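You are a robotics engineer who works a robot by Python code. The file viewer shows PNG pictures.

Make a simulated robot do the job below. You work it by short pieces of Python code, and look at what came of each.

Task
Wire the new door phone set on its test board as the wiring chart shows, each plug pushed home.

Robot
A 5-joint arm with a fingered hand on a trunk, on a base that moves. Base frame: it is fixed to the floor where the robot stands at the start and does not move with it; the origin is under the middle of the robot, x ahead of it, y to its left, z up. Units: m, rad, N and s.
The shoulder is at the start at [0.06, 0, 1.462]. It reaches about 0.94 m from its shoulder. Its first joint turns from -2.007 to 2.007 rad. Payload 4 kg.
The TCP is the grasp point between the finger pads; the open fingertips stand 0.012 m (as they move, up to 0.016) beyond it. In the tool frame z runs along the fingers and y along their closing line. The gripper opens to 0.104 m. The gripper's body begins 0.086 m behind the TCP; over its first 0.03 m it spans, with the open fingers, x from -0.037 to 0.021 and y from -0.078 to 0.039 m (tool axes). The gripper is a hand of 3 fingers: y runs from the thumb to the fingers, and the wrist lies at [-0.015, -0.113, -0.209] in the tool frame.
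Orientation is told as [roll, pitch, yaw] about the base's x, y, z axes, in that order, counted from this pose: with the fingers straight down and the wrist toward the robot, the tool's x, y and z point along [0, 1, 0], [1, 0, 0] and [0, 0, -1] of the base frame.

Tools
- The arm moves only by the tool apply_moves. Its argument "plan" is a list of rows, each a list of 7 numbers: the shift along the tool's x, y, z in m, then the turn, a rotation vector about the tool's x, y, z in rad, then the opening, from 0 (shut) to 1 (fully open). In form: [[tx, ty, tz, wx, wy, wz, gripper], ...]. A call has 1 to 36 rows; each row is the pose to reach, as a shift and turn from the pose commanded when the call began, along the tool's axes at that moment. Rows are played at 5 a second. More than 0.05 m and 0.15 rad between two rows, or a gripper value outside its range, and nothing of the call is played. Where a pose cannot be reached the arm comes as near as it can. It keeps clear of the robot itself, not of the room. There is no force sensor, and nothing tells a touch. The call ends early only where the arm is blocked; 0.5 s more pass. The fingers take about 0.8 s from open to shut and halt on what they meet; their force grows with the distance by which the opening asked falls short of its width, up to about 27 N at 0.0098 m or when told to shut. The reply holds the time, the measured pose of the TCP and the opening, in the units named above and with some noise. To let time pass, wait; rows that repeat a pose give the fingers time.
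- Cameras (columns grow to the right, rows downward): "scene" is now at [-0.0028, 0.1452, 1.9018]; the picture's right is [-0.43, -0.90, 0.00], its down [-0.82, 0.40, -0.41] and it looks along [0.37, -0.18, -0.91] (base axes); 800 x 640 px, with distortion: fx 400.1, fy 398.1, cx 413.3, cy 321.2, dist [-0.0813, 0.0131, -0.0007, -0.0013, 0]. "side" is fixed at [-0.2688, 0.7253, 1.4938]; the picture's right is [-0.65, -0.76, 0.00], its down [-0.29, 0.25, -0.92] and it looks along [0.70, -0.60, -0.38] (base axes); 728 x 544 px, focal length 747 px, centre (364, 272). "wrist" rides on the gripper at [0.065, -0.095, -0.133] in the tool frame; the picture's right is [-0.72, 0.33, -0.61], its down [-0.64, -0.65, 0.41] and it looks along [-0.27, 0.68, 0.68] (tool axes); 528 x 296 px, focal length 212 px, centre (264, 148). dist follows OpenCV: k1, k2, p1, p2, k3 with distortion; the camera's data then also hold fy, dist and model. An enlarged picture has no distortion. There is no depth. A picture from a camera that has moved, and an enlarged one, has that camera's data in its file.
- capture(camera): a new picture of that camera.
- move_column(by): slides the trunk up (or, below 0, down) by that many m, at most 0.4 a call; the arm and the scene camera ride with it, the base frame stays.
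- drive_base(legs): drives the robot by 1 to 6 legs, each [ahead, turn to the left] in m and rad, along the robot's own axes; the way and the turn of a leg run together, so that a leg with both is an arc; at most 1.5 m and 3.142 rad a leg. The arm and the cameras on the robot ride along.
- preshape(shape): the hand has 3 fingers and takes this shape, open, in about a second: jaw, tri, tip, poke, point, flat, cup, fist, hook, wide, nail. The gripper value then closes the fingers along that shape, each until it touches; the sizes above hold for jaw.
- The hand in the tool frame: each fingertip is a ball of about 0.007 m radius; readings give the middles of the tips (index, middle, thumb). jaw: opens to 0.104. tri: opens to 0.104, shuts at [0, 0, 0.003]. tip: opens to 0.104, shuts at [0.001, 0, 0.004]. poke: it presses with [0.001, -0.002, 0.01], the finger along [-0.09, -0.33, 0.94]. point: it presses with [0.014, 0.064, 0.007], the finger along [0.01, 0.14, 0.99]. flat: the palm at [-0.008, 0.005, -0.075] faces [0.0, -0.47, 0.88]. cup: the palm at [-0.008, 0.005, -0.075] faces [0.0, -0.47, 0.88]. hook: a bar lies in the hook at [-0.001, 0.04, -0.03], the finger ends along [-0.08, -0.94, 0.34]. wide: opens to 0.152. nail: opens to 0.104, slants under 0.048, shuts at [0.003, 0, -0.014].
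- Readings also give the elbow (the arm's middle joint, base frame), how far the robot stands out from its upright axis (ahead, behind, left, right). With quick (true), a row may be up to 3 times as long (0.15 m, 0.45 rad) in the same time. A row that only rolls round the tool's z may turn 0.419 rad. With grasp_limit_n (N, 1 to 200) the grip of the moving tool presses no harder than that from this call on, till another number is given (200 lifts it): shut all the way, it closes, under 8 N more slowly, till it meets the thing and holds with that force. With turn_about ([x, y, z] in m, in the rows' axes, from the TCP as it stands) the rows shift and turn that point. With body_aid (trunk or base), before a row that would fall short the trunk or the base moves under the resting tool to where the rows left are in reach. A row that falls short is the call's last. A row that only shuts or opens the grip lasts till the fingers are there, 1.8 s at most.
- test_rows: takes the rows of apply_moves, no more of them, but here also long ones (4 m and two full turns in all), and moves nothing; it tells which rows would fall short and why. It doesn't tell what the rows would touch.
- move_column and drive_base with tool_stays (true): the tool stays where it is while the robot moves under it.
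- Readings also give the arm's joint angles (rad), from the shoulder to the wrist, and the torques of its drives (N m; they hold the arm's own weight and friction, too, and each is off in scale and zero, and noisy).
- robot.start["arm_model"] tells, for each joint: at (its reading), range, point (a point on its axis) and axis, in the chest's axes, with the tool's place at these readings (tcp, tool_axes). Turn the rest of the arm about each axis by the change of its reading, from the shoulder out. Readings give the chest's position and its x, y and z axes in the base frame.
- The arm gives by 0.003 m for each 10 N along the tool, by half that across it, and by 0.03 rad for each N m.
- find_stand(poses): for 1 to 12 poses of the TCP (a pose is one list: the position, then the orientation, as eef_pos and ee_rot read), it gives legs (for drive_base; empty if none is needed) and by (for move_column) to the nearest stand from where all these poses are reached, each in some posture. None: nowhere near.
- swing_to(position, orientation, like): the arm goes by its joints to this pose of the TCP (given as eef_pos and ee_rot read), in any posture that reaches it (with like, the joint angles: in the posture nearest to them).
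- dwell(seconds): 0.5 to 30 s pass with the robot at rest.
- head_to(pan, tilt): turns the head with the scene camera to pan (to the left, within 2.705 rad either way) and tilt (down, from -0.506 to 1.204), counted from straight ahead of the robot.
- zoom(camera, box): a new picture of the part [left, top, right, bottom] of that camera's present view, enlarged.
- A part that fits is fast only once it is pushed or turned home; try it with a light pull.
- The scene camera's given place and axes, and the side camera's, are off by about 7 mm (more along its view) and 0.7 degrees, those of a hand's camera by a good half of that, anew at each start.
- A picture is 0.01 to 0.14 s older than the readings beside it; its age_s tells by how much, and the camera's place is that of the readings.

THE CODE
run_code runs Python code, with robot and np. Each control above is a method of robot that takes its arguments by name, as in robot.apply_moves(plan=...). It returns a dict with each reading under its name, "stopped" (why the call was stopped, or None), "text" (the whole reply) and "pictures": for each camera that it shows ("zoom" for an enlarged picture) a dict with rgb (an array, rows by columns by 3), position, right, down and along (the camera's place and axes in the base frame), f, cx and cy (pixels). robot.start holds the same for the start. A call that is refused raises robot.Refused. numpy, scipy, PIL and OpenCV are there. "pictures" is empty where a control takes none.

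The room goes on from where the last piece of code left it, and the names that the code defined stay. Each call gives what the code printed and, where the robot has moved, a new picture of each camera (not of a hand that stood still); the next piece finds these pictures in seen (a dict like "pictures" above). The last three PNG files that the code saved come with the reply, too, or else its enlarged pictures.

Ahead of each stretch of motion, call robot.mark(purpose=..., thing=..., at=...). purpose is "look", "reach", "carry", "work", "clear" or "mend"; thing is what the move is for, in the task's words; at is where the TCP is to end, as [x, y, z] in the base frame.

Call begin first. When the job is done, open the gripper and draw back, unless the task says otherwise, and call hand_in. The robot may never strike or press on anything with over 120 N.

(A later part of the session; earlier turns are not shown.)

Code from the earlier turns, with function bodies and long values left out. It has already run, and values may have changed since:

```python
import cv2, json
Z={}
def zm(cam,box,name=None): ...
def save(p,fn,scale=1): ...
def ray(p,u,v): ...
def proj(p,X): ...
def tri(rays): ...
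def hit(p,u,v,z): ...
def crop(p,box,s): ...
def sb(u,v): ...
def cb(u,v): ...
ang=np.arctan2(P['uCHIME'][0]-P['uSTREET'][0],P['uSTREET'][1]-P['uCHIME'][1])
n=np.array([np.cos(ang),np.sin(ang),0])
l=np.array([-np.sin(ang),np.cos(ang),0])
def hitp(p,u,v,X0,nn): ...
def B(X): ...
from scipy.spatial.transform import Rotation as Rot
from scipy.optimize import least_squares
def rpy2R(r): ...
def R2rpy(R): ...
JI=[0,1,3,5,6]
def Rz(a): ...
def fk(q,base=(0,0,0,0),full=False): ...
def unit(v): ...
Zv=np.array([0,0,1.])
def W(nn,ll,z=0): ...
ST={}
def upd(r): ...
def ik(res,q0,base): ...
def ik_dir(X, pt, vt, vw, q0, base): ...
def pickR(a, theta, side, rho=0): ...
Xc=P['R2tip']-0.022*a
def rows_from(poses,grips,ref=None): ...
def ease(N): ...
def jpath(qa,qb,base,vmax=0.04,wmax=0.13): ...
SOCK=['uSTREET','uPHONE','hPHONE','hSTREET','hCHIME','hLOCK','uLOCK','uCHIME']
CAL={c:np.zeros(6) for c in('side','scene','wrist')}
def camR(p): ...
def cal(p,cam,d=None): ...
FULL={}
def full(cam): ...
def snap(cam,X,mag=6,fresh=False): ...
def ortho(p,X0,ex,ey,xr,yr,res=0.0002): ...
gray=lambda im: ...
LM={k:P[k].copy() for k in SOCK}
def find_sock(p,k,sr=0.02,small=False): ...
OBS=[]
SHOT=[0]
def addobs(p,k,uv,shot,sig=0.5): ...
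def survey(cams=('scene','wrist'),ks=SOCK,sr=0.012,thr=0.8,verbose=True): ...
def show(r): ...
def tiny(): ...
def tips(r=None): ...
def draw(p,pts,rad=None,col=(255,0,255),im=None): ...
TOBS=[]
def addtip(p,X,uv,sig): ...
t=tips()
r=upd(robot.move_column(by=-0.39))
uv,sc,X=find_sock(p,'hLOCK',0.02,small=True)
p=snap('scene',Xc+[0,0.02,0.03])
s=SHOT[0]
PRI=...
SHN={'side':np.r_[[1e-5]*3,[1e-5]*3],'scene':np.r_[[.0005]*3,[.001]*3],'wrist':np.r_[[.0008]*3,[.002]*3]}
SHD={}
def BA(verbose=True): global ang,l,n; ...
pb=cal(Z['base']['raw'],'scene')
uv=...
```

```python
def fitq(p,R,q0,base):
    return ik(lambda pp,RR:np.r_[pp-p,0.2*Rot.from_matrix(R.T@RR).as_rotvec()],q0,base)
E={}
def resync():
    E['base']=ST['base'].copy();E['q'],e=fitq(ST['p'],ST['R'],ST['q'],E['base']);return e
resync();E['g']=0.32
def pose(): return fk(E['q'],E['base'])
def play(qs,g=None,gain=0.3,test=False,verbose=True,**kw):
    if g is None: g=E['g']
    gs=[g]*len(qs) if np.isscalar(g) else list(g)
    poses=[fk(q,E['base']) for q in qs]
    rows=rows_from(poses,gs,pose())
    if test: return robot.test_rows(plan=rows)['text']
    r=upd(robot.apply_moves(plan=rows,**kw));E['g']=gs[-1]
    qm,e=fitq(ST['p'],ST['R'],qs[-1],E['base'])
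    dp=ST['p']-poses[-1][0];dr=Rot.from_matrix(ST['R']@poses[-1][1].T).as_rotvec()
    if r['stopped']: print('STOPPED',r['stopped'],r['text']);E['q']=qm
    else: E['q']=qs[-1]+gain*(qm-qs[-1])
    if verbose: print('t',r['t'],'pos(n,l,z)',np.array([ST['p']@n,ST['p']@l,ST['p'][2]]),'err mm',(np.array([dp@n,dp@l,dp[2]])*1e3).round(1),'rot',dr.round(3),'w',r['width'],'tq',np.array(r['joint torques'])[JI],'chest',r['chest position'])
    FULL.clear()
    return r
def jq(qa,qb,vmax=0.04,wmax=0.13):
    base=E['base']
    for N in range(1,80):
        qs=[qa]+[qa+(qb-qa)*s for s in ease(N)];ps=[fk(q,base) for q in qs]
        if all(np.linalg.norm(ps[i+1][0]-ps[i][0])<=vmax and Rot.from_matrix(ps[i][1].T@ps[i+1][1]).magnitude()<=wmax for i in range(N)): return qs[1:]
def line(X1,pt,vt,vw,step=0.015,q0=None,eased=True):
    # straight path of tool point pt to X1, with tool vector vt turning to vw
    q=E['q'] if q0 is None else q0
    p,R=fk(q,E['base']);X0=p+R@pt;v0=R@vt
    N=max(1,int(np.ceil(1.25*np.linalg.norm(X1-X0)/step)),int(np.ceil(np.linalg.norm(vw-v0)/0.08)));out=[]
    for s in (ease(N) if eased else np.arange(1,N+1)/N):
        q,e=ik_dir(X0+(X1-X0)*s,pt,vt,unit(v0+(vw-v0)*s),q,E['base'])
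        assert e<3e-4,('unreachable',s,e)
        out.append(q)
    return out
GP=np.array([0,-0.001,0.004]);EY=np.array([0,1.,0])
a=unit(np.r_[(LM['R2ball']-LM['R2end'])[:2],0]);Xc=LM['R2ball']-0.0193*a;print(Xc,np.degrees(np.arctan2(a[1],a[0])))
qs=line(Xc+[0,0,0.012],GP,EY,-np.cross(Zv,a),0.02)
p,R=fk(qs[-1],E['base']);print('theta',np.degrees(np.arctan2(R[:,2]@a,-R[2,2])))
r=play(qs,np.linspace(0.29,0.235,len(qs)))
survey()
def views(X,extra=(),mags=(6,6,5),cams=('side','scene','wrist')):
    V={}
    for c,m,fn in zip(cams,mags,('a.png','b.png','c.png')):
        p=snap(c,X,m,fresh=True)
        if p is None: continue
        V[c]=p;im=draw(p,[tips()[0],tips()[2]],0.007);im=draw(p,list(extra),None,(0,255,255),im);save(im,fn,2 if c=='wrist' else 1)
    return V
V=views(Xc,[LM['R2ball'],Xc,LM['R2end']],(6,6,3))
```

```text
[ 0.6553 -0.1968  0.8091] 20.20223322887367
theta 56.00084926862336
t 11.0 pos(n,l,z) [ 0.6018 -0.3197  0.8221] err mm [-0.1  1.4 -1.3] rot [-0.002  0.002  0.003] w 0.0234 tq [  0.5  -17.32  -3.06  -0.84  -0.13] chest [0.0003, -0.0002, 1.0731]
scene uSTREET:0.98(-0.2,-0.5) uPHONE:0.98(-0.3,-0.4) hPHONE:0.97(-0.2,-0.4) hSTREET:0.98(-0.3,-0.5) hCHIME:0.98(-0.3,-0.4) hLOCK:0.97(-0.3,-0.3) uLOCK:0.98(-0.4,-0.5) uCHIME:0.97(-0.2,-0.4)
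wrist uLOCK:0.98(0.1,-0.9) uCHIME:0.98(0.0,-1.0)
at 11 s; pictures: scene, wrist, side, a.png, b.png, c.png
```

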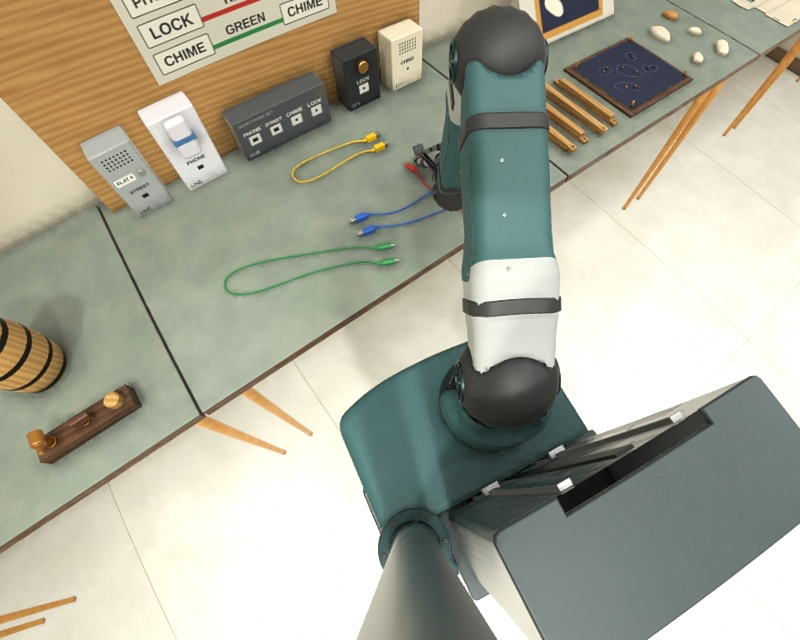

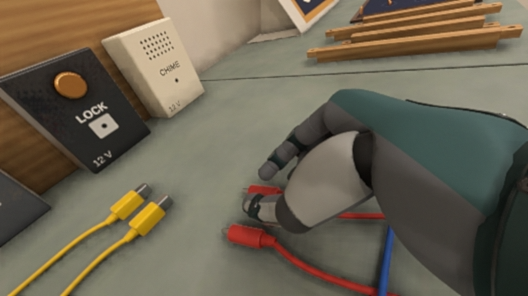

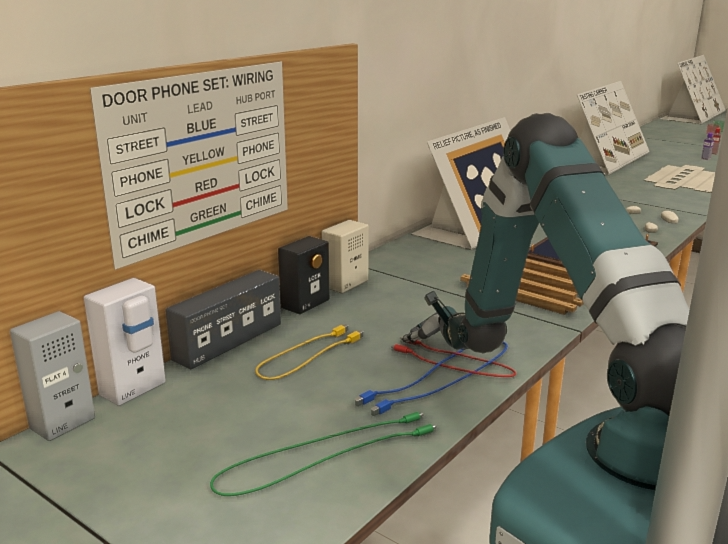

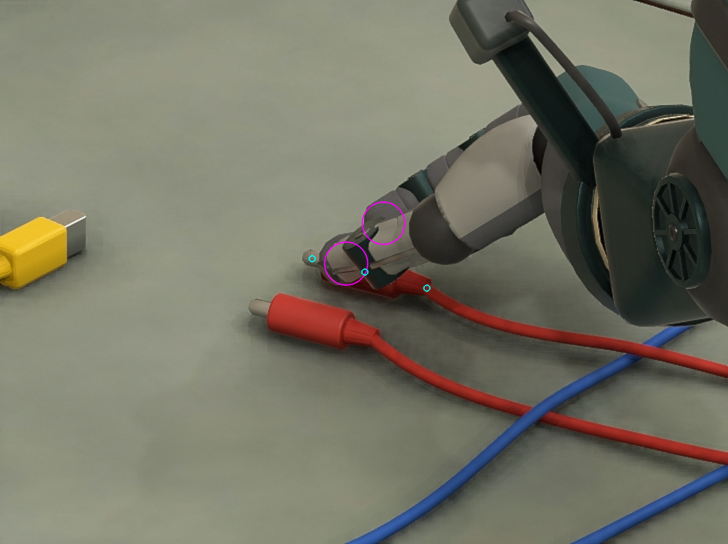

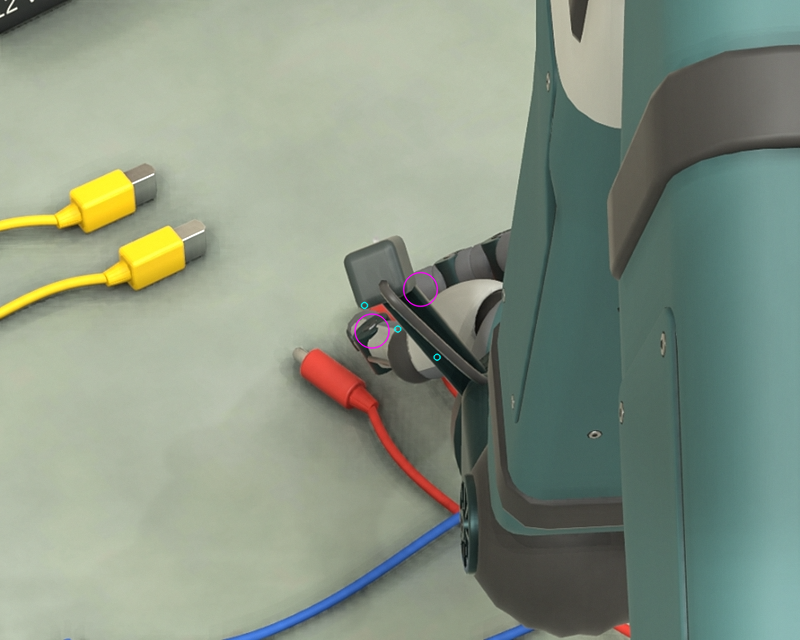

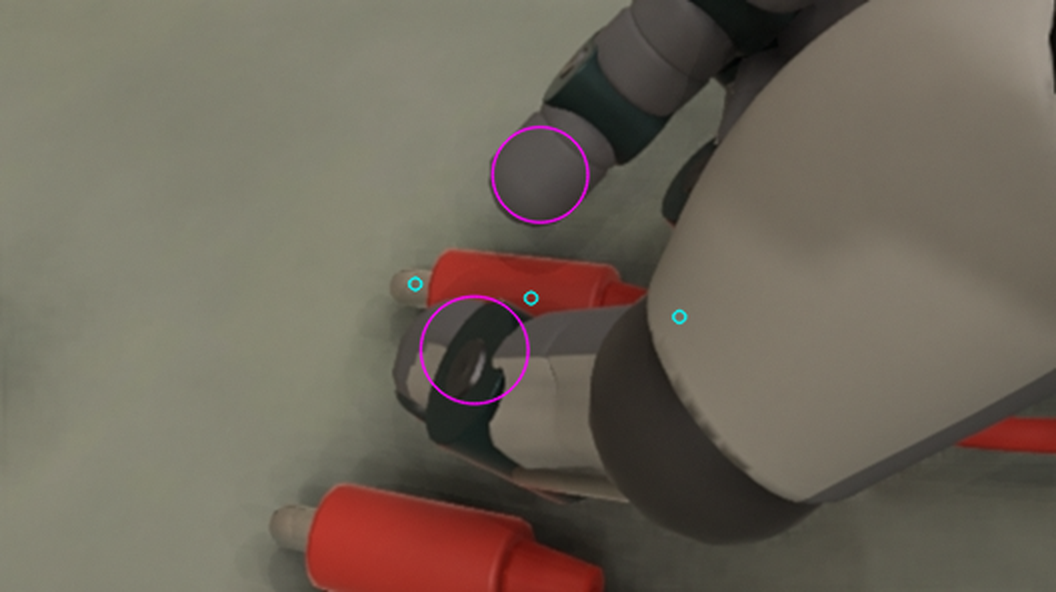

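```python
print(ST['r']['fingertips'])
qs=line(Xc+[0,0,0.0005],GP,EY,-np.cross(Zv,a),0.008)
r=play(qs+[qs[-1],qs[-1]],[0.235]*(len(qs)+1)+[0],grasp_limit_n=12);print(r['fingertips'])
V=views(Xc,[LM['R2ball'],Xc,LM['R2end']],(6,6,4))
```

```text
[[0.001, 0.0135, 0.0029], [-0.0088, -0.0038, -0.0497], [-0.0002, -0.0168, 0.0026]]
t 13.1 pos(n,l,z) [ 0.6022 -0.3193  0.8115] err mm [ 0.3  1.8 -0.4] rot [-0.002  0.002  0.003] w 0.0073 tq [  0.51 -17.16  -2.72  -0.74  -0.09] chest [0.0002, -0.0002, 1.0731]
[[0.0005, 0.0086, 0.0042], [-0.0091, -0.0032, -0.052], [-0.0001, -0.0136, 0.0025]]
at 13 s; pictures: scene, wrist, side, a.png, b.png, c.png
```

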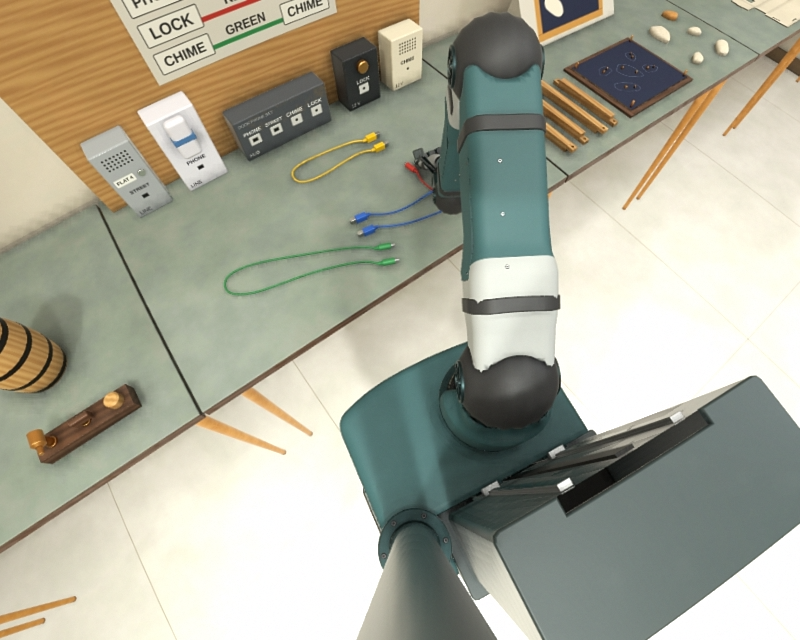

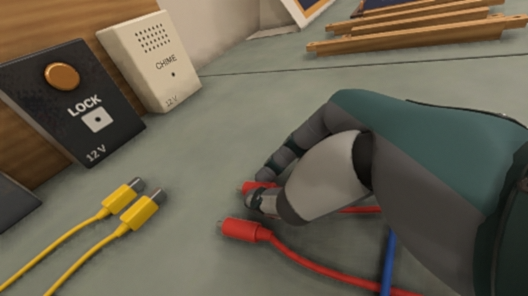

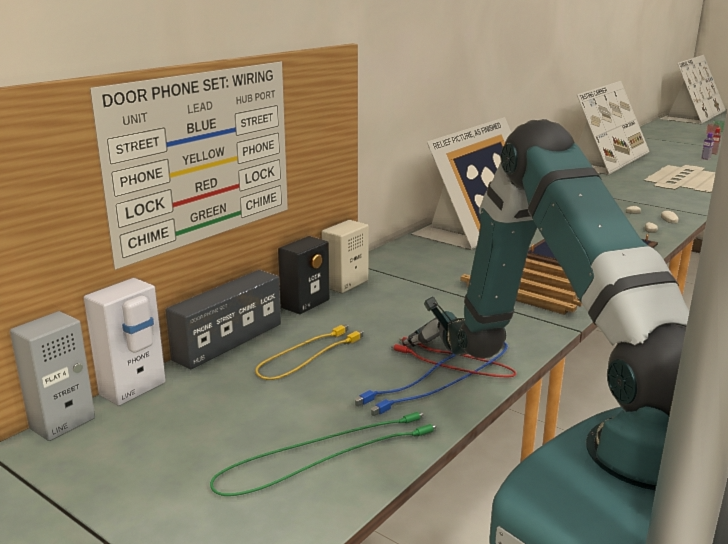

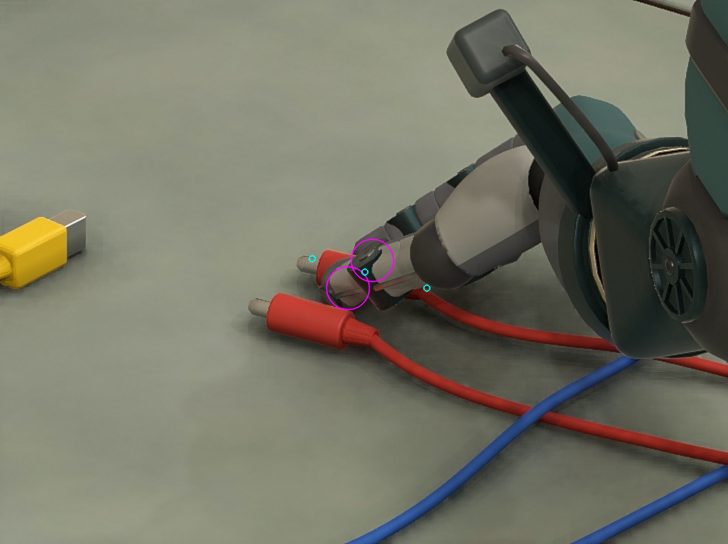

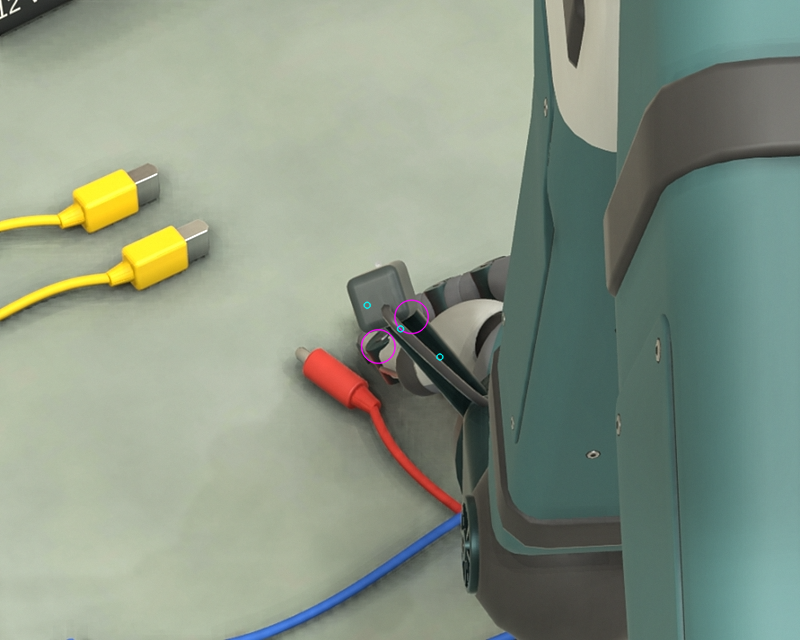

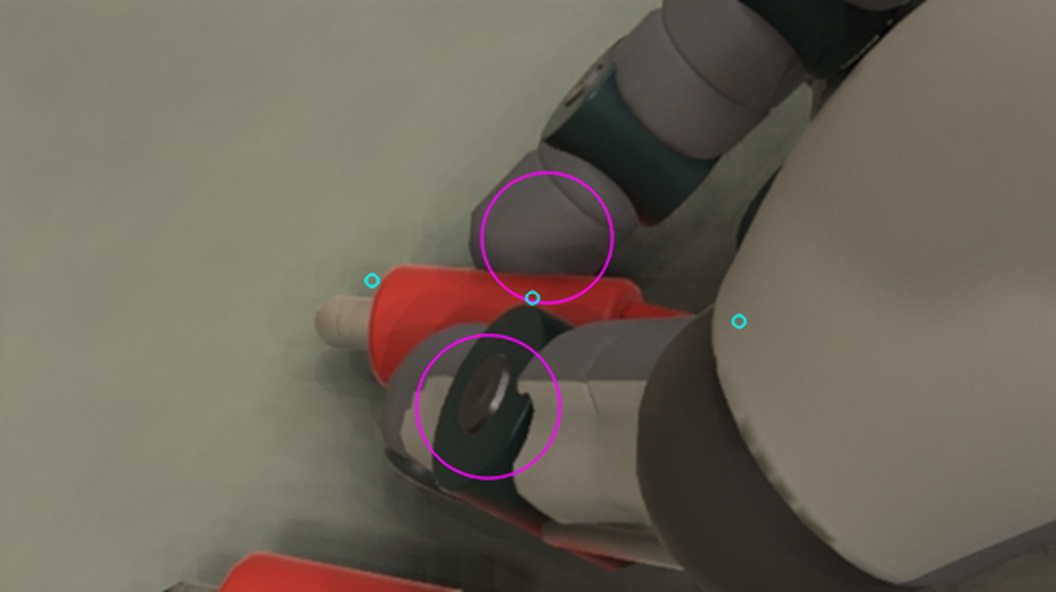

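```python
robot.mark(purpose='carry',thing='red lead plug to LOCK unit',at=[float(v) for v in LM['uLOCK']-0.016*n])
qs=line(Xc+[0,0,0.044]+0.02*a,GP,EY,-np.cross(Zv,a),0.012)
r=play(qs,0,grasp_limit_n=20);print(r['fingertips'])
survey(('wrist',))
V=views(ST['p'],[],(6,6,4))
```

```text
t 14.6 pos(n,l,z) [ 0.6228 -0.3179  0.8553] err mm [1.3 0.1 0.2] rot [-0.002 -0.007  0.001] w 0.0053 tq [  0.7  -16.57  -3.08  -1.06  -0.1 ] chest [0.0002, -0.0002, 1.0731]
[[0.0012, 0.008, 0.0043], [-0.0077, -0.002, -0.0585], [-0.0003, -0.0118, 0.0027]]
wrist hLOCK:0.78(-0.6,0.9) uLOCK:0.98(-0.4,0.6) uCHIME:0.98(-0.5,0.4)
at 15 s; pictures: scene, wrist, side, a.png, b.png, c.png
```

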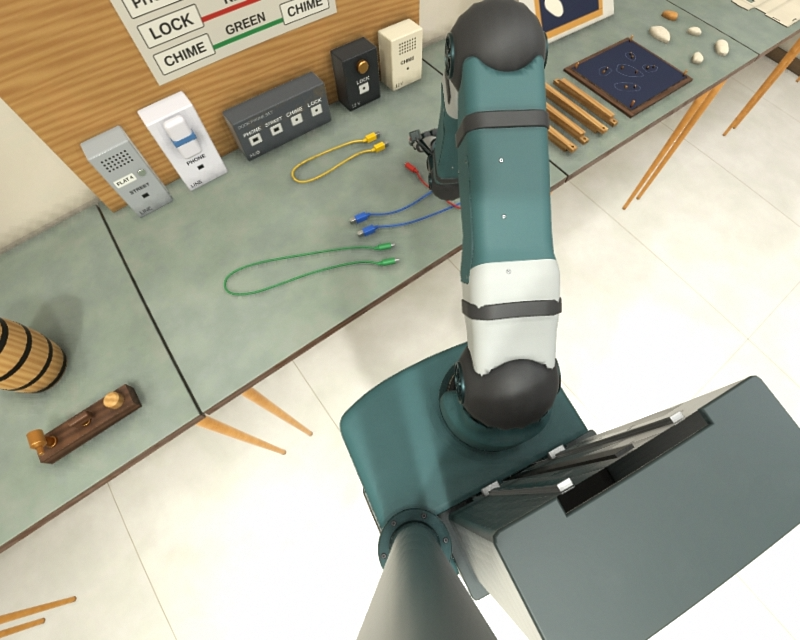

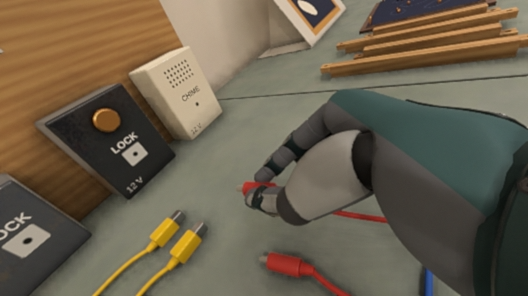

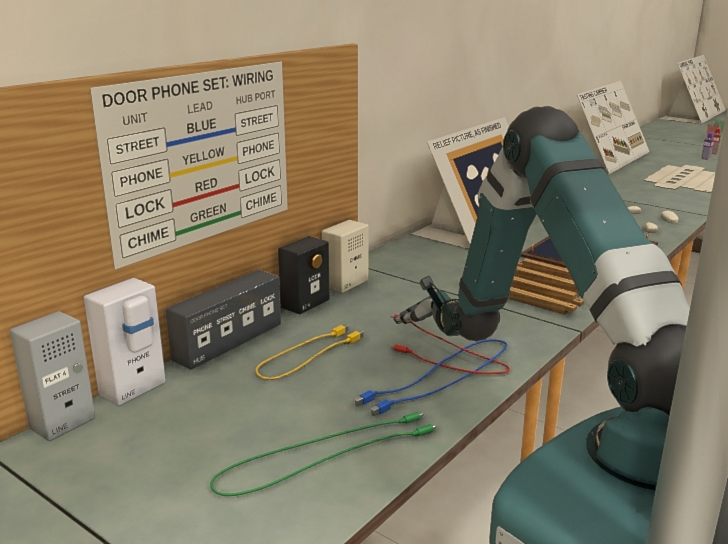

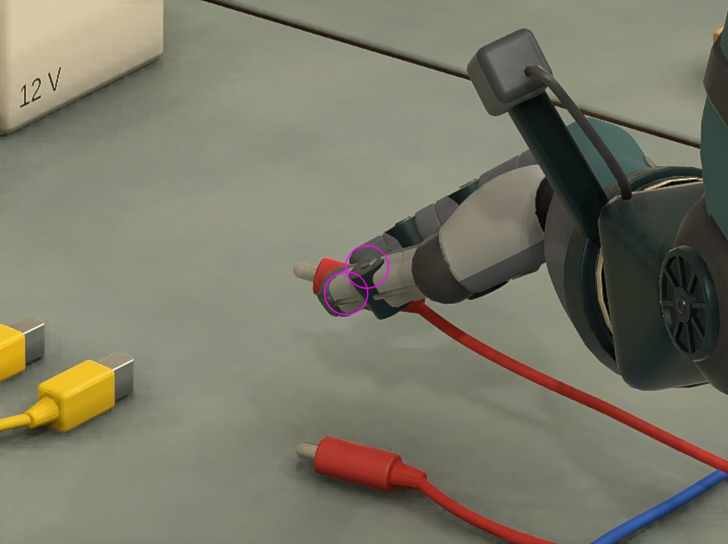

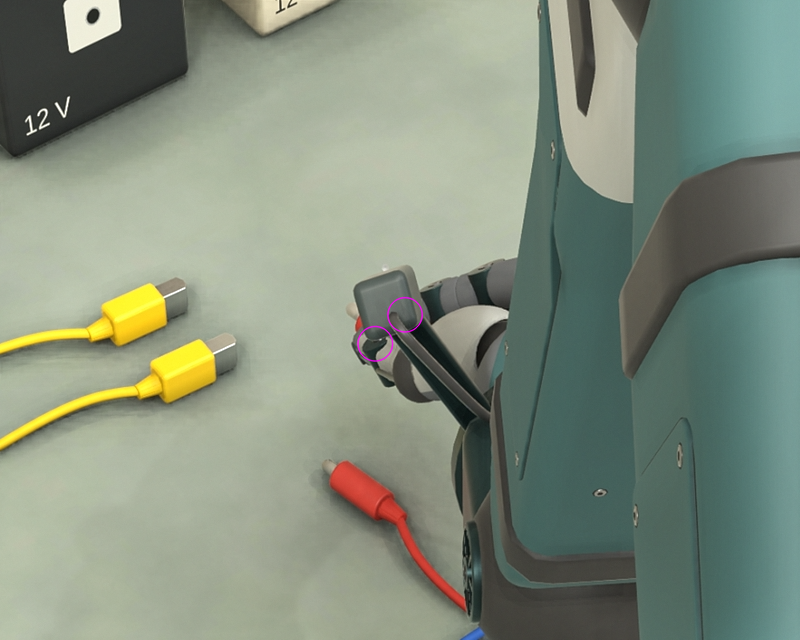

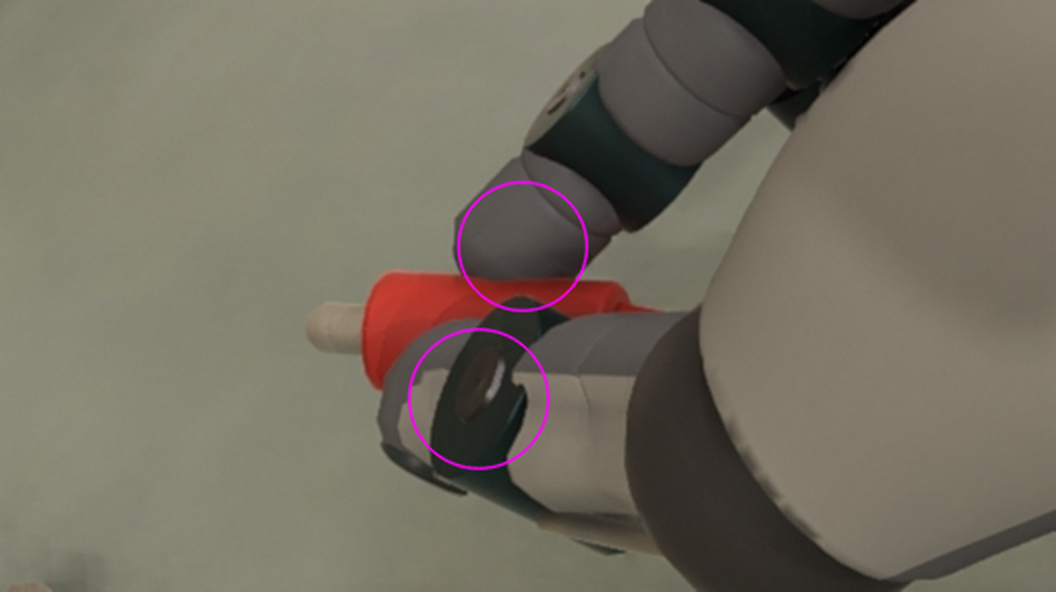

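```python
def sd_box(Pn,c,h,rr):
    d=np.abs(Pn-c)-(np.array(h)-rr);return np.linalg.norm(np.maximum(d,0),axis=-1)+np.minimum(d.max(-1),0)-rr
DIM=dict(L=0.026,R=0.007,pin=0.009,pr=0.00275,rl=0.010,r0=0.0052,r1=0.0032, fL=0.026,ft=0.006,fw=0.00725,nl=0.0135,nt=0.004,nw=0.006,frl=0.009,fr0=0.0045,fr1=0.0028)
def sdf(Pn,kind,part='all'):
    x=Pn[...,0];r=np.hypot(Pn[...,1],Pn[...,2]);D=DIM
    if kind=='round':
        body=sd_box(np.stack([x,r],-1),np.array([-D['L']/2,0]),[D['L']/2,D['R']],0.001)
        s=(-D['L']-x)/D['rl'];rel=np.maximum(r-(D['r0']+(D['r1']-D['r0'])*np.clip(s,0,1)),np.maximum(x+D['L'],-D['L']-D['rl']-x))
        met=np.hypot(x-np.clip(x,0,D['pin']-D['pr']),r)-D['pr']
    else: # local y: wide way, local z: thin way
        body=sd_box(Pn,np.array([-D['fL']/2,0,0]),[D['fL']/2,D['fw'],D['ft']],0.001)
        s=(-D['fL']-x)/D['frl'];rel=np.maximum(r-(D['fr0']+(D['fr1']-D['fr0'])*np.clip(s,0,1)),np.maximum(x+D['fL'],-D['fL']-D['frl']-x))
        met=np.maximum(sd_box(Pn,np.array([D['nl']/2,0,0]),[D['nl']/2,D['nw'],D['nt']],0.0002),(x-D['nl']+np.abs(Pn[...,2])-(D['nt']-0.0023))/2**.5)
    if part=='col': return np.minimum(body,rel)
    if part=='met': return met
    return np.minimum(np.minimum(body,rel),met)
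def rays(p,uv):
    uv=np.asarray(uv,float).reshape(-1,2)
    d=((uv[:,:1]-p['cx'])/p['f'])*p['right']+((uv[:,1:]-p['cy'])/p['f'])*p['down']+p['along']
    return d/np.linalg.norm(d,axis=1)[:,None]
def silres(p,uv,X,R,kind,part='all',ns=121):
    d=rays(p,uv);o=p['position'];t0=d@(X-0.01*R[:,0]-o)
    ts=t0[:,None]+np.linspace(-0.03,0.03,ns)[None]
    Pn=(o+ts[...,None]*d[:,None]-X)@R;s=sdf(Pn,kind,part);i=s.argmin(1)
    ts=ts[np.arange(len(i)),i][:,None]+np.linspace(-1,1,15)[None]*0.06/(ns-1)
    return sdf((o+ts[...,None]*d[:,None]-X)@R,kind,part).min(1)
def colmask(p,col):
    im=np.asarray(p['rgb']).astype(np.float32);r,g,b=im[...,0],im[...,1],im[...,2];s=r+g+b+25
    v={'red':(r-g)/s/0.17,'green':(g-r)/s/0.13,'blue':(b-r)/s/0.12,'yellow':((r+g)/2-b)/s/0.22}[col]
    return cv2.GaussianBlur(v,(0,0),0.7)
def contour(p,col,X,R,kind,band=0.002):
    m=(colmask(p,col)>1).astype(np.uint8)
    m=cv2.resize(colmask(p,col),None,fx=2,fy=2,interpolation=cv2.INTER_LINEAR)>1
    cs,_=cv2.findContours(m.astype(np.uint8),cv2.RETR_LIST,cv2.CHAIN_APPROX_NONE)
    cs=[c[:,0] for c in cs if len(c)>30]
    if not cs: return np.zeros((0,2))
    uv=(np.vstack(cs)+.5)/2-.5
    c=proj(p,X-0.013*R[:,0]);rad=0.028*p['f']/((X-p['position'])@p['along']);uv=uv[np.linalg.norm(uv-c,axis=1)<rad]
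    uv=uv[::max(1,len(uv)//160)]
    if len(uv)==0: return uv
    return uv[np.abs(silres(p,uv,X,R,kind,'col'))<band]
def frame(a,up=Zv):
    a=unit(a);y=unit(np.cross(up,a));return np.c_[a,y,np.cross(a,y)]
def fitplug(X,R,kind,col=None,pics=(),pts=(),sil=(),prior=(0.01,0.3),bands=(0.002,0.0008,0.0005),extra=None,verbose=True):
    X0,Rp=X.copy(),R.copy()
    for band in bands:
        C=[(p,contour(p,col,X,R,kind,band)) for p in pics] if col else []
        C=[(p,uv) for p,uv in C if len(uv)]
        def f(x):
            Xn=X+x[:3];Rn=R@Rot.from_rotvec(x[3:]).as_matrix();o=[]
            for p,uv in C: o.append(silres(p,uv,Xn,Rn,kind,'col',41)/0.0004)
            for p,uv in sil: o.append(silres(p,uv,Xn,Rn,kind,'all',61)/0.00015)
            for p,uv,loc in pts:
                Y=Xn+Rn@np.array(loc);o.append((proj(p,Y)-uv)/p['f']*((Y-p['position'])@p['along'])/0.00012)
            o.append((Xn-X0)/prior[0]);o.append(Rot.from_matrix(Rp.T@Rn).as_rotvec()/prior[1])
            if extra: o.append(np.atleast_1d(extra(Xn,Rn)))
            return np.concatenate(o)
        def jac(x):
            h=np.r_[[3e-5]*3,[2e-3]*3];return np.array([(f(x+np.eye(6)[i]*h[i])-f(x-np.eye(6)[i]*h[i]))/(2*h[i]) for i in range(6)]).T
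        s=least_squares(f,np.zeros(6),jac=jac,x_scale=np.r_[[.001]*3,[.05]*3],loss='soft_l1',f_scale=0.7,max_nfev=25)
        X=X+s.x[:3];R=R@Rot.from_rotvec(s.x[3:]).as_matrix()
    if verbose:
        aa=R[:,0];print('face(n,l,z)',np.array([X@n,X@l,X[2]]),'yaw',round(np.degrees(np.arctan2(aa@l,aa@n)),1),'pitch',round(np.degrees(np.arcsin(aa[2])),1),'y_z',round(np.degrees(np.arcsin(R[2,1])),1),'N',[len(uv) for p,uv in C],'rms',np.sqrt(np.mean(s.fun**2)).round(2))
    return X,R
def overlay(p,X,R,kind,half=0.04,out=600,ctr=None):
    ctr=X-0.008*R[:,0] if ctr is None else ctr
    c=proj(p,ctr);rad=half*p['f']/((ctr-p['position'])@p['along']);s=out/(2*rad)
    q=dict(p);q['f']=p['f']*s;q['cx']=(p['cx']-c[0]+rad)*s;q['cy']=(p['cy']-c[1]+rad)*s;q.pop('fy',None)
    M=np.array([[s,0,(rad-c[0])*s],[0,s,(rad-c[1])*s]]);im=cv2.warpAffine(np.asarray(p['rgb']).astype(np.uint8),M,(out,out),flags=cv2.INTER_CUBIC)
    q['rgb']=im.copy()
    if kind:
        N=100;g=(np.arange(N)+.5)*out/N-.5;uv=np.stack(np.meshgrid(g,g),-1).reshape(-1,2)
        for part in('col','met'):
            sr=cv2.resize(silres(q,uv,X,R,kind,part,31).reshape(N,N).astype(np.float32),(out,out),interpolation=cv2.INTER_CUBIC)
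            cs,_=cv2.findContours((sr<0).astype(np.uint8),cv2.RETR_LIST,cv2.CHAIN_APPROX_NONE)
            for cc in cs:
                for pt in cc[::5,0]: im[pt[1],pt[0]]=(0,255,255) if part=='col' else (255,0,255)
    return im,q
def ovs(ps,X,R,kind,fn='a.png',**kw):
    o=[overlay(p,X,R,kind,**kw) for p in ps];save(np.hstack([i for i,q in o]),fn);return [q for i,q in o]
BALL=[0.00625,0,0]
pts_=[(V['side'],np.array([301,270]),BALL),(V['wrist'],np.array([331/2-.25,327/2-.25]),BALL),(V['scene'],np.array([353,311]),BALL)]
X,R=fitplug(ST['p']+0.016*a,frame(a),'round',pts=pts_,bands=(1,))
X,R=fitplug(X,R,'round','red',[V['side'],V['wrist']],pts_)
ovs([V['side'],V['wrist']],X,R,'round')
print('in hand',ST['R'].T@(X-ST['p']),ST['R'].T@R[:,0])
```

```text
face(n,l,z) [ 0.6381 -0.3114  0.8539] yaw 10.2 pitch -0.5 y_z 0.0 N [] rms 3.69
face(n,l,z) [ 0.6376 -0.3111  0.8528] yaw 9.5 pitch 1.0 y_z 0.1 N [64, 84] rms 1.6
in hand [ 0.0056 -0.0043  0.0148] [ 0.5111 -0.0067  0.8595]
at 15 s; pictures: a.png
```

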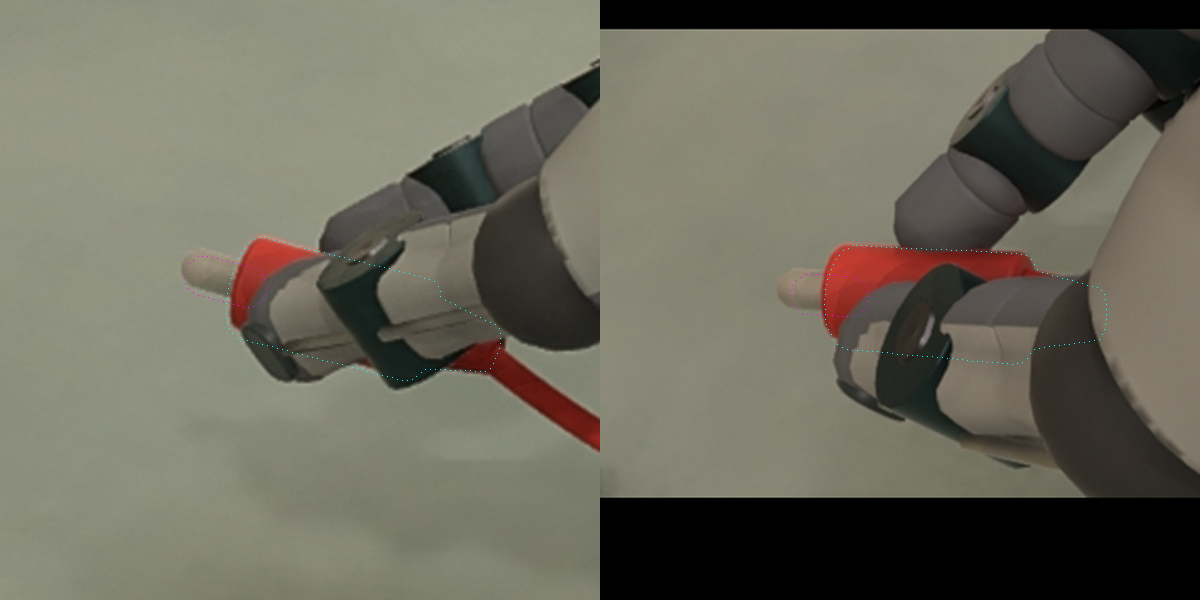

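```python
def recal(p,cam=None): return cal(p.get('raw',p),cam or p['cam'])
BA(False)
def fitdims(keys,items,kind):
    # items: (X,R,col,pics,pts)
    for band in(0.0012,0.0007):
        Cs=[[(p,contour(p,col,X,R,kind,band)) for p in pics] for X,R,col,pics,pts in items]
        d0=np.array([DIM[k] for k in keys])
        def f(x):
            for k,v in zip(keys,d0+x[:len(keys)]): DIM[k]=v
            o=[];j=len(keys)
            for (X,R,col,pics,pts),C in zip(items,Cs):
                Xn=X+x[j:j+3];Rn=R@Rot.from_rotvec(x[j+3:j+6]*20).as_matrix();o.append(x[j+3:j+6]*20/0.3);j+=6
                for i,(p,uv) in enumerate(C):
                    sh=x[j:j+2]*p['f']/((X-p['position'])@p['along']);o.append(x[j:j+2]/0.001);j+=2
                    o.append(silres(p,uv+sh,Xn,Rn,kind,'col',41)/0.0003)
                    if pts[i] is not None: o.append(silres(p,np.array(pts[i])+sh,Xn,Rn,kind,'met',61)/0.0002)
            return np.concatenate(o)
        N=len(keys)+sum(6+2*len(it[3]) for it in items)
        jac=lambda x:np.array([(f(x+np.eye(N)[i]*4e-5)-f(x-np.eye(N)[i]*4e-5))/8e-5 for i in range(N)]).T
        s=least_squares(f,np.zeros(N),jac=jac,x_scale=.001,loss='soft_l1',max_nfev=12);f(s.x)
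        j=len(keys);new=[]
        for X,R,col,pics,pts in items:
            new.append((X+s.x[j:j+3],R@Rot.from_rotvec(s.x[j+3:j+6]*20).as_matrix(),col,pics,pts));j+=6+2*len(pics)
        items=new;print({k:round(DIM[k]*1e3,2) for k in keys},np.sqrt(np.mean(s.fun**2)))
    return items
a2=unit(LM['R2ball']-LM['R2end'])
pics=[recal(Z[k]) for k in('wr2','side_hand2','sr2')]
it=fitdims(['L','R','rl','r0','r1','pin','pr'],[(LM['R2ball']-0.007*a2,frame(a2),'red',pics,[np.array([(342,201),(349,185),(375,183),(350,217),(375,224)])/2-.25,[(308,412),(320,406),(320,421)],[(401,329)]])],'round')
ovs(pics,it[0][0],it[0][1],'round',half=0.035,out=450)
sb_,cb_=cal(Z['s_bg'],'side'),cal(Z['c_bg'],'scene')
Xr=tri([ray(sb_,255,165),ray(cb_,313,218)])[0];ab=unit([-0.03,1,0])
Xb,Rb=fitplug(Xr+0.035*ab,np.c_[ab,Zv,np.cross(ab,Zv)],'flat','blue',[sb_,cb_])
ms=[sb(*u)[1:] for u in[(88,283),(140,256),(87,350),(90,440),(125,461),(162,470),(220,442)]];mc=[cb(*u)[1:] for u in[(108,272),(160,252),(93,315),(150,412),(210,388)]]
it2=fitdims(['fL','ft','fw','frl','fr0','fr1','nl','nt','nw'],[(Xb,Rb,'blue',[sb_,cb_],[ms,mc])],'flat')
ovs([sb_,cb_],it2[0][0],it2[0][1],'flat','b.png',half=0.035)
```

```text
{'L': np.float64(26.23), 'R': np.float64(6.28), 'rl': np.float64(10.61), 'r0': np.float64(4.21), 'r1': np.float64(2.98), 'pin': np.float64(9.0), 'pr': np.float64(2.53)} 0.7679660392234836
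{'L': np.float64(26.07), 'R': np.float64(6.26), 'rl': np.float64(10.44), 'r0': np.float64(4.16), 'r1': np.float64(3.11), 'pin': np.float64(9.27), 'pr': np.float64(2.53)} 0.5397393652936245
face(n,l,z) [ 0.5463 -0.0906  0.8092] yaw 80.7 pitch -0.3 y_z 87.2 N [78, 136] rms 0.41
{'fL': np.float64(24.7), 'ft': np.float64(6.12), 'fw': np.float64(7.11), 'frl': np.float64(10.67), 'fr0': np.float64(4.71), 'fr1': np.float64(2.88), 'nl': np.float64(13.44), 'nt': np.float64(4.29), 'nw': np.float64(5.77)} 0.8603225349181666
{'fL': np.float64(24.72), 'ft': np.float64(6.13), 'fw': np.float64(7.1), 'frl': np.float64(10.64), 'fr0': np.float64(4.76), 'fr1': np.float64(2.89), 'nl': np.float64(13.41), 'nt': np.float64(4.49), 'nw': np.float64(5.57)} 0.6367973890415297
at 15 s; pictures: a.png, b.png
```

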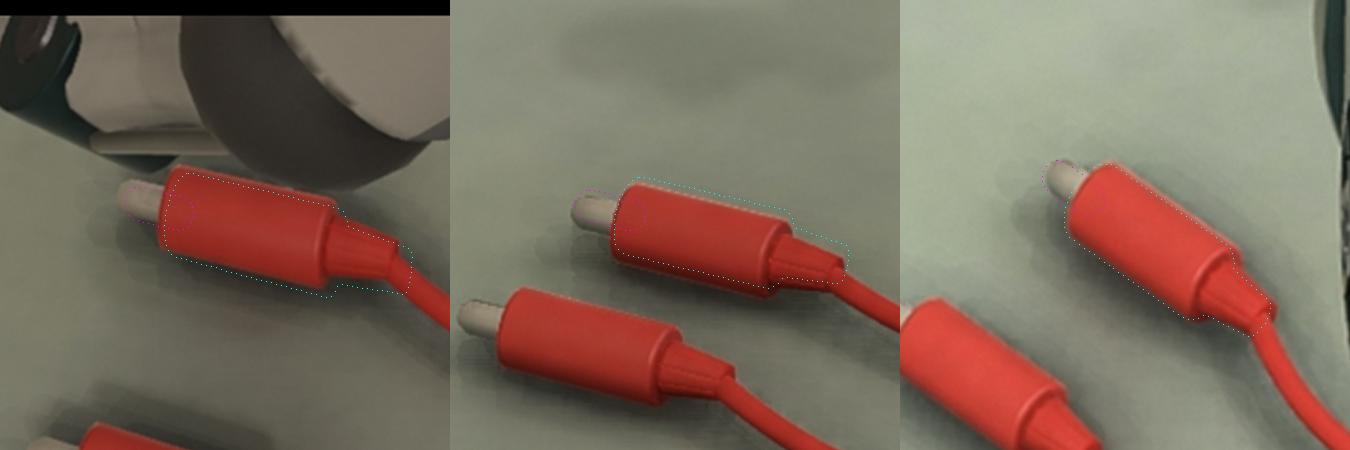

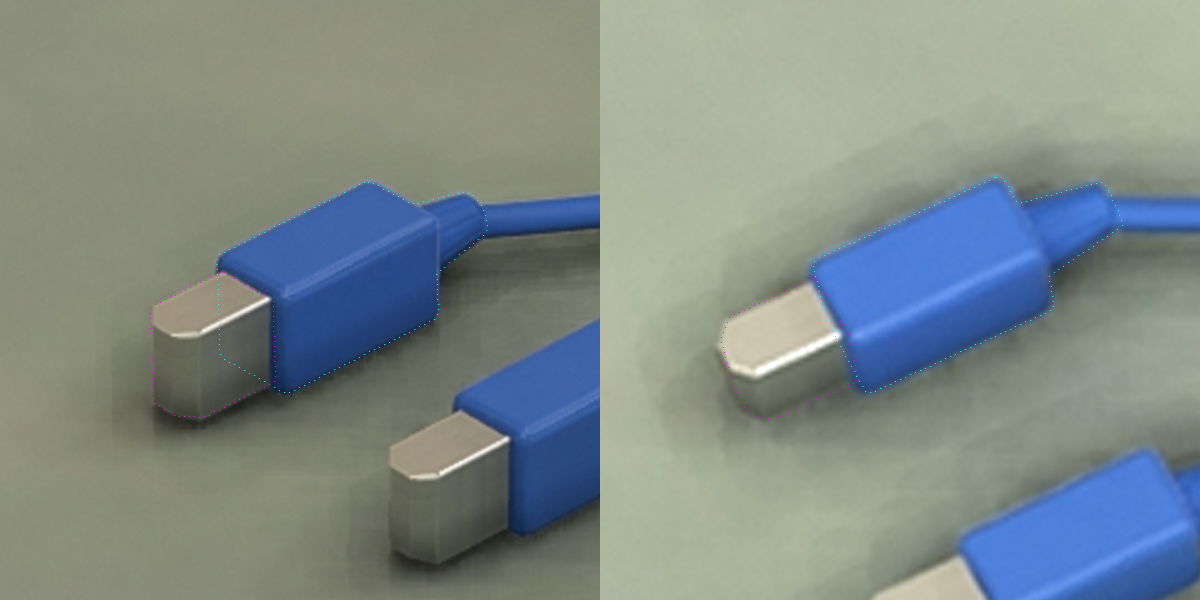

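```python
DIM.update(nt=0.0041,nw=0.0059,pr=0.0026,pin=0.0094,R=0.0063)
BALL=[0.0068,0,0]
Vs,Vw,Vc=recal(V['side']),recal(V['wrist']),recal(V['scene'])
pts_=[(Vs,np.array([301,270]),BALL),(Vw,np.array([331/2-.25,327/2-.25]),BALL),(Vc,np.array([353,311]),BALL)]
X,R=fitplug(X,R,'round','red',[Vs,Vw],pts_)
p_,R_=pose();H=dict(p=R_.T@(X-p_),R=R_.T@R);print(H['p'],H['R'][:,0])
def plug():
    p_,R_=pose();return p_+R_@H['p'],R_@H['R']
tgt=LM['uLOCK']-n*(0.0094+0.012)
qs=line(tgt,H['p'],H['R'][:,0],n,0.03)
qh,e=ik_dir(LM['uLOCK']+0.005*n,H['p'],H['R'][:,0],n,qs[-1],E['base']);print('home',qh,e)
p_,R_,J=fk(qs[-1],E['base'],True);print(len(qs),qs[-1],R_.T,B(J[3]))
print(play(qs,0,test=True))
r=play(qs,0)
survey(('wrist','scene'))
X,R=plug()
V={c:snap(c,LM['uLOCK']-0.015*n,m,True) for c,m in(('side',6),('scene',6),('wrist',3))}
Q=ovs(list(V.values()),X,R,'round',half=0.04,ctr=LM['uLOCK']-0.02*n,out=500)
```

```text
face(n,l,z) [ 0.6378 -0.3119  0.853 ] yaw 11.2 pitch 3.3 y_z -0.0 N [87, 69] rms 1.07
[ 0.0065 -0.0035  0.0155] [ 0.5487 -0.0362  0.8352]
home [0.2282 1.2844 0.7604 0.3106 1.7734] 1.10718529924071e-09
9 [0.2418 1.1765 0.9808 0.1919 1.7541] [[ 0.6267 -0.3424  0.7001]
 [ 0.1287 -0.8406 -0.5262]
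 [ 0.7686  0.4198 -0.4827]] [ 0.642 -0.284  1.004]
every row is in reach
fingertips at the last pose, as now bent (base frame): [[0.874, -0.174, 0.847], [0.819, -0.188, 0.876], [0.87, -0.157, 0.857]]
t 17.0 pos(n,l,z) [ 0.8192 -0.3317  0.852 ] err mm [-2.1  0.3 -1.6] rot [ 0.002 -0.002 -0.004] w 0.0 tq [  0.8  -21.82  -6.37  -0.8   -0.09] chest [0.0001, -0.0001, 1.0731]
wrist uLOCK:0.94(-0.1,2.9) uCHIME:0.95(1.6,2.6)
scene uSTREET:0.98(-0.2,-0.3) uPHONE:0.98(-0.3,-0.3) hPHONE:0.97(-0.2,-0.2) hSTREET:0.98(-0.3,-0.4) hCHIME:0.98(-0.3,-0.3) hLOCK:0.97(-0.3,-0.2) uLOCK:0.98(-0.4,-0.4) uCHIME:0.43(-12.6,-7.3)
at 18 s; pictures: scene, wrist, side, a.png
```

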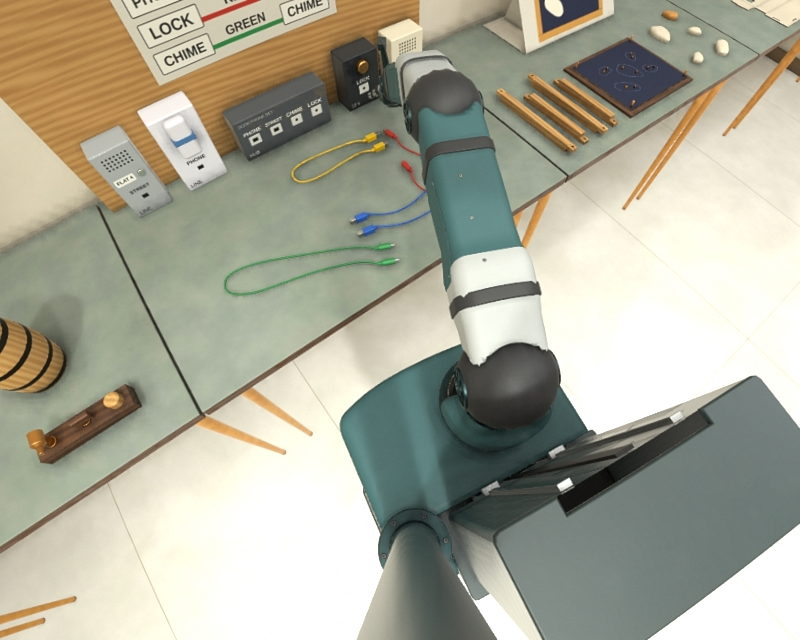

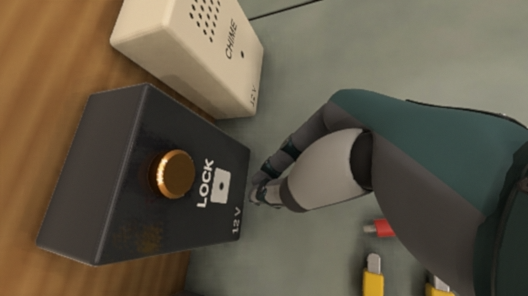

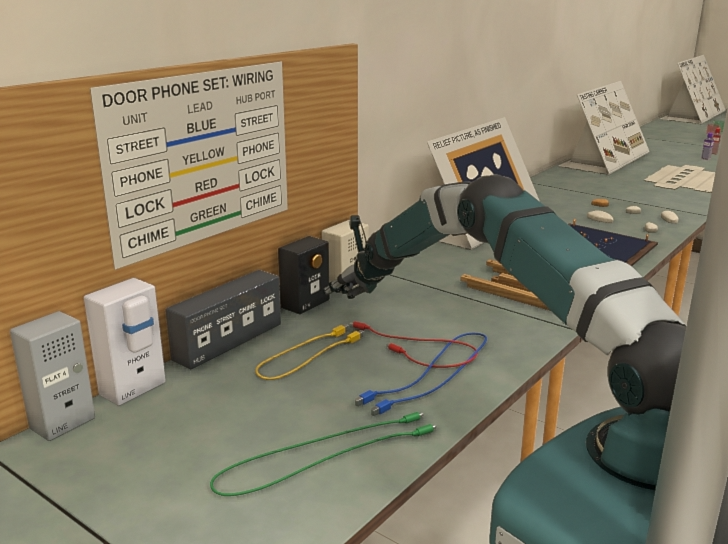

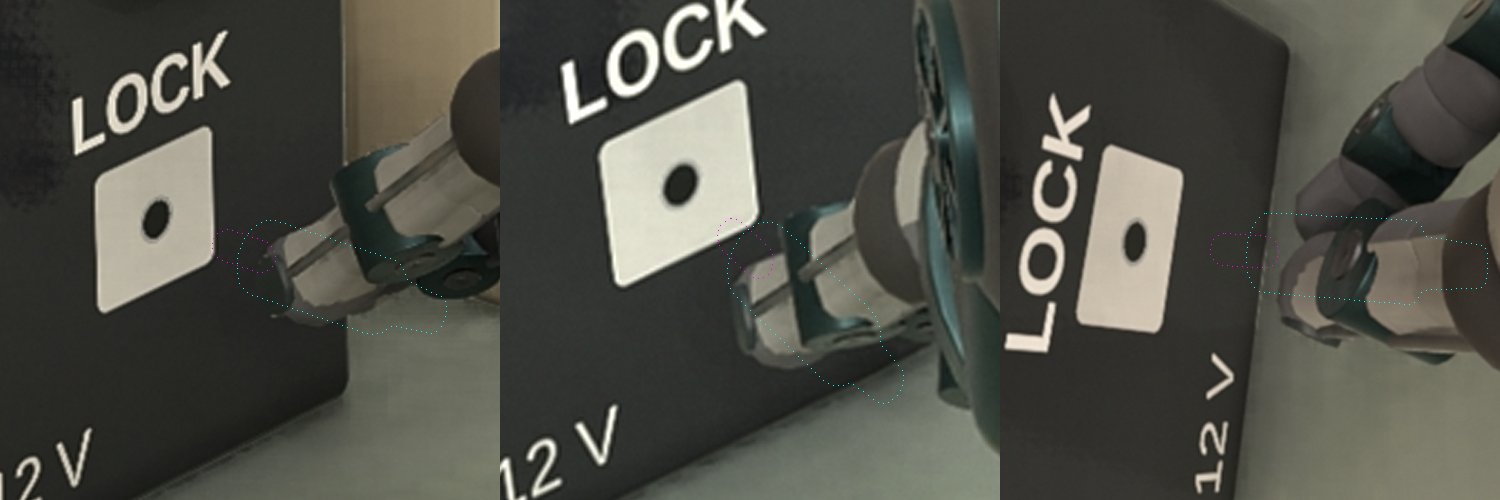

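```python
print(ST['r']['fingertips'])
OBS[:]=[o for o in OBS]
Xg=hit(full('side'),362,327,0.809);print(B(Xg))
V={c:snap(c,Xg+W(-0.03,0.0),m,True) for c,m in(('side',5),('scene',6))}
save(V['side'],'a.png');save(V['scene'],'b.png')
p=cal(robot.zoom(camera='wrist',box=[330,190,519,296])['pictures']['zoom'],'wrist');V['wrist']=p;save(p,'c.png',2)
```

```text
[[0.0031, 0.0021, 0.0038], [-0.008, -0.003, -0.0491], [0.0001, -0.007, 0.0023]]
[ 0.715 -0.307  0.809]
at 18 s; pictures: a.png, b.png, c.png
```

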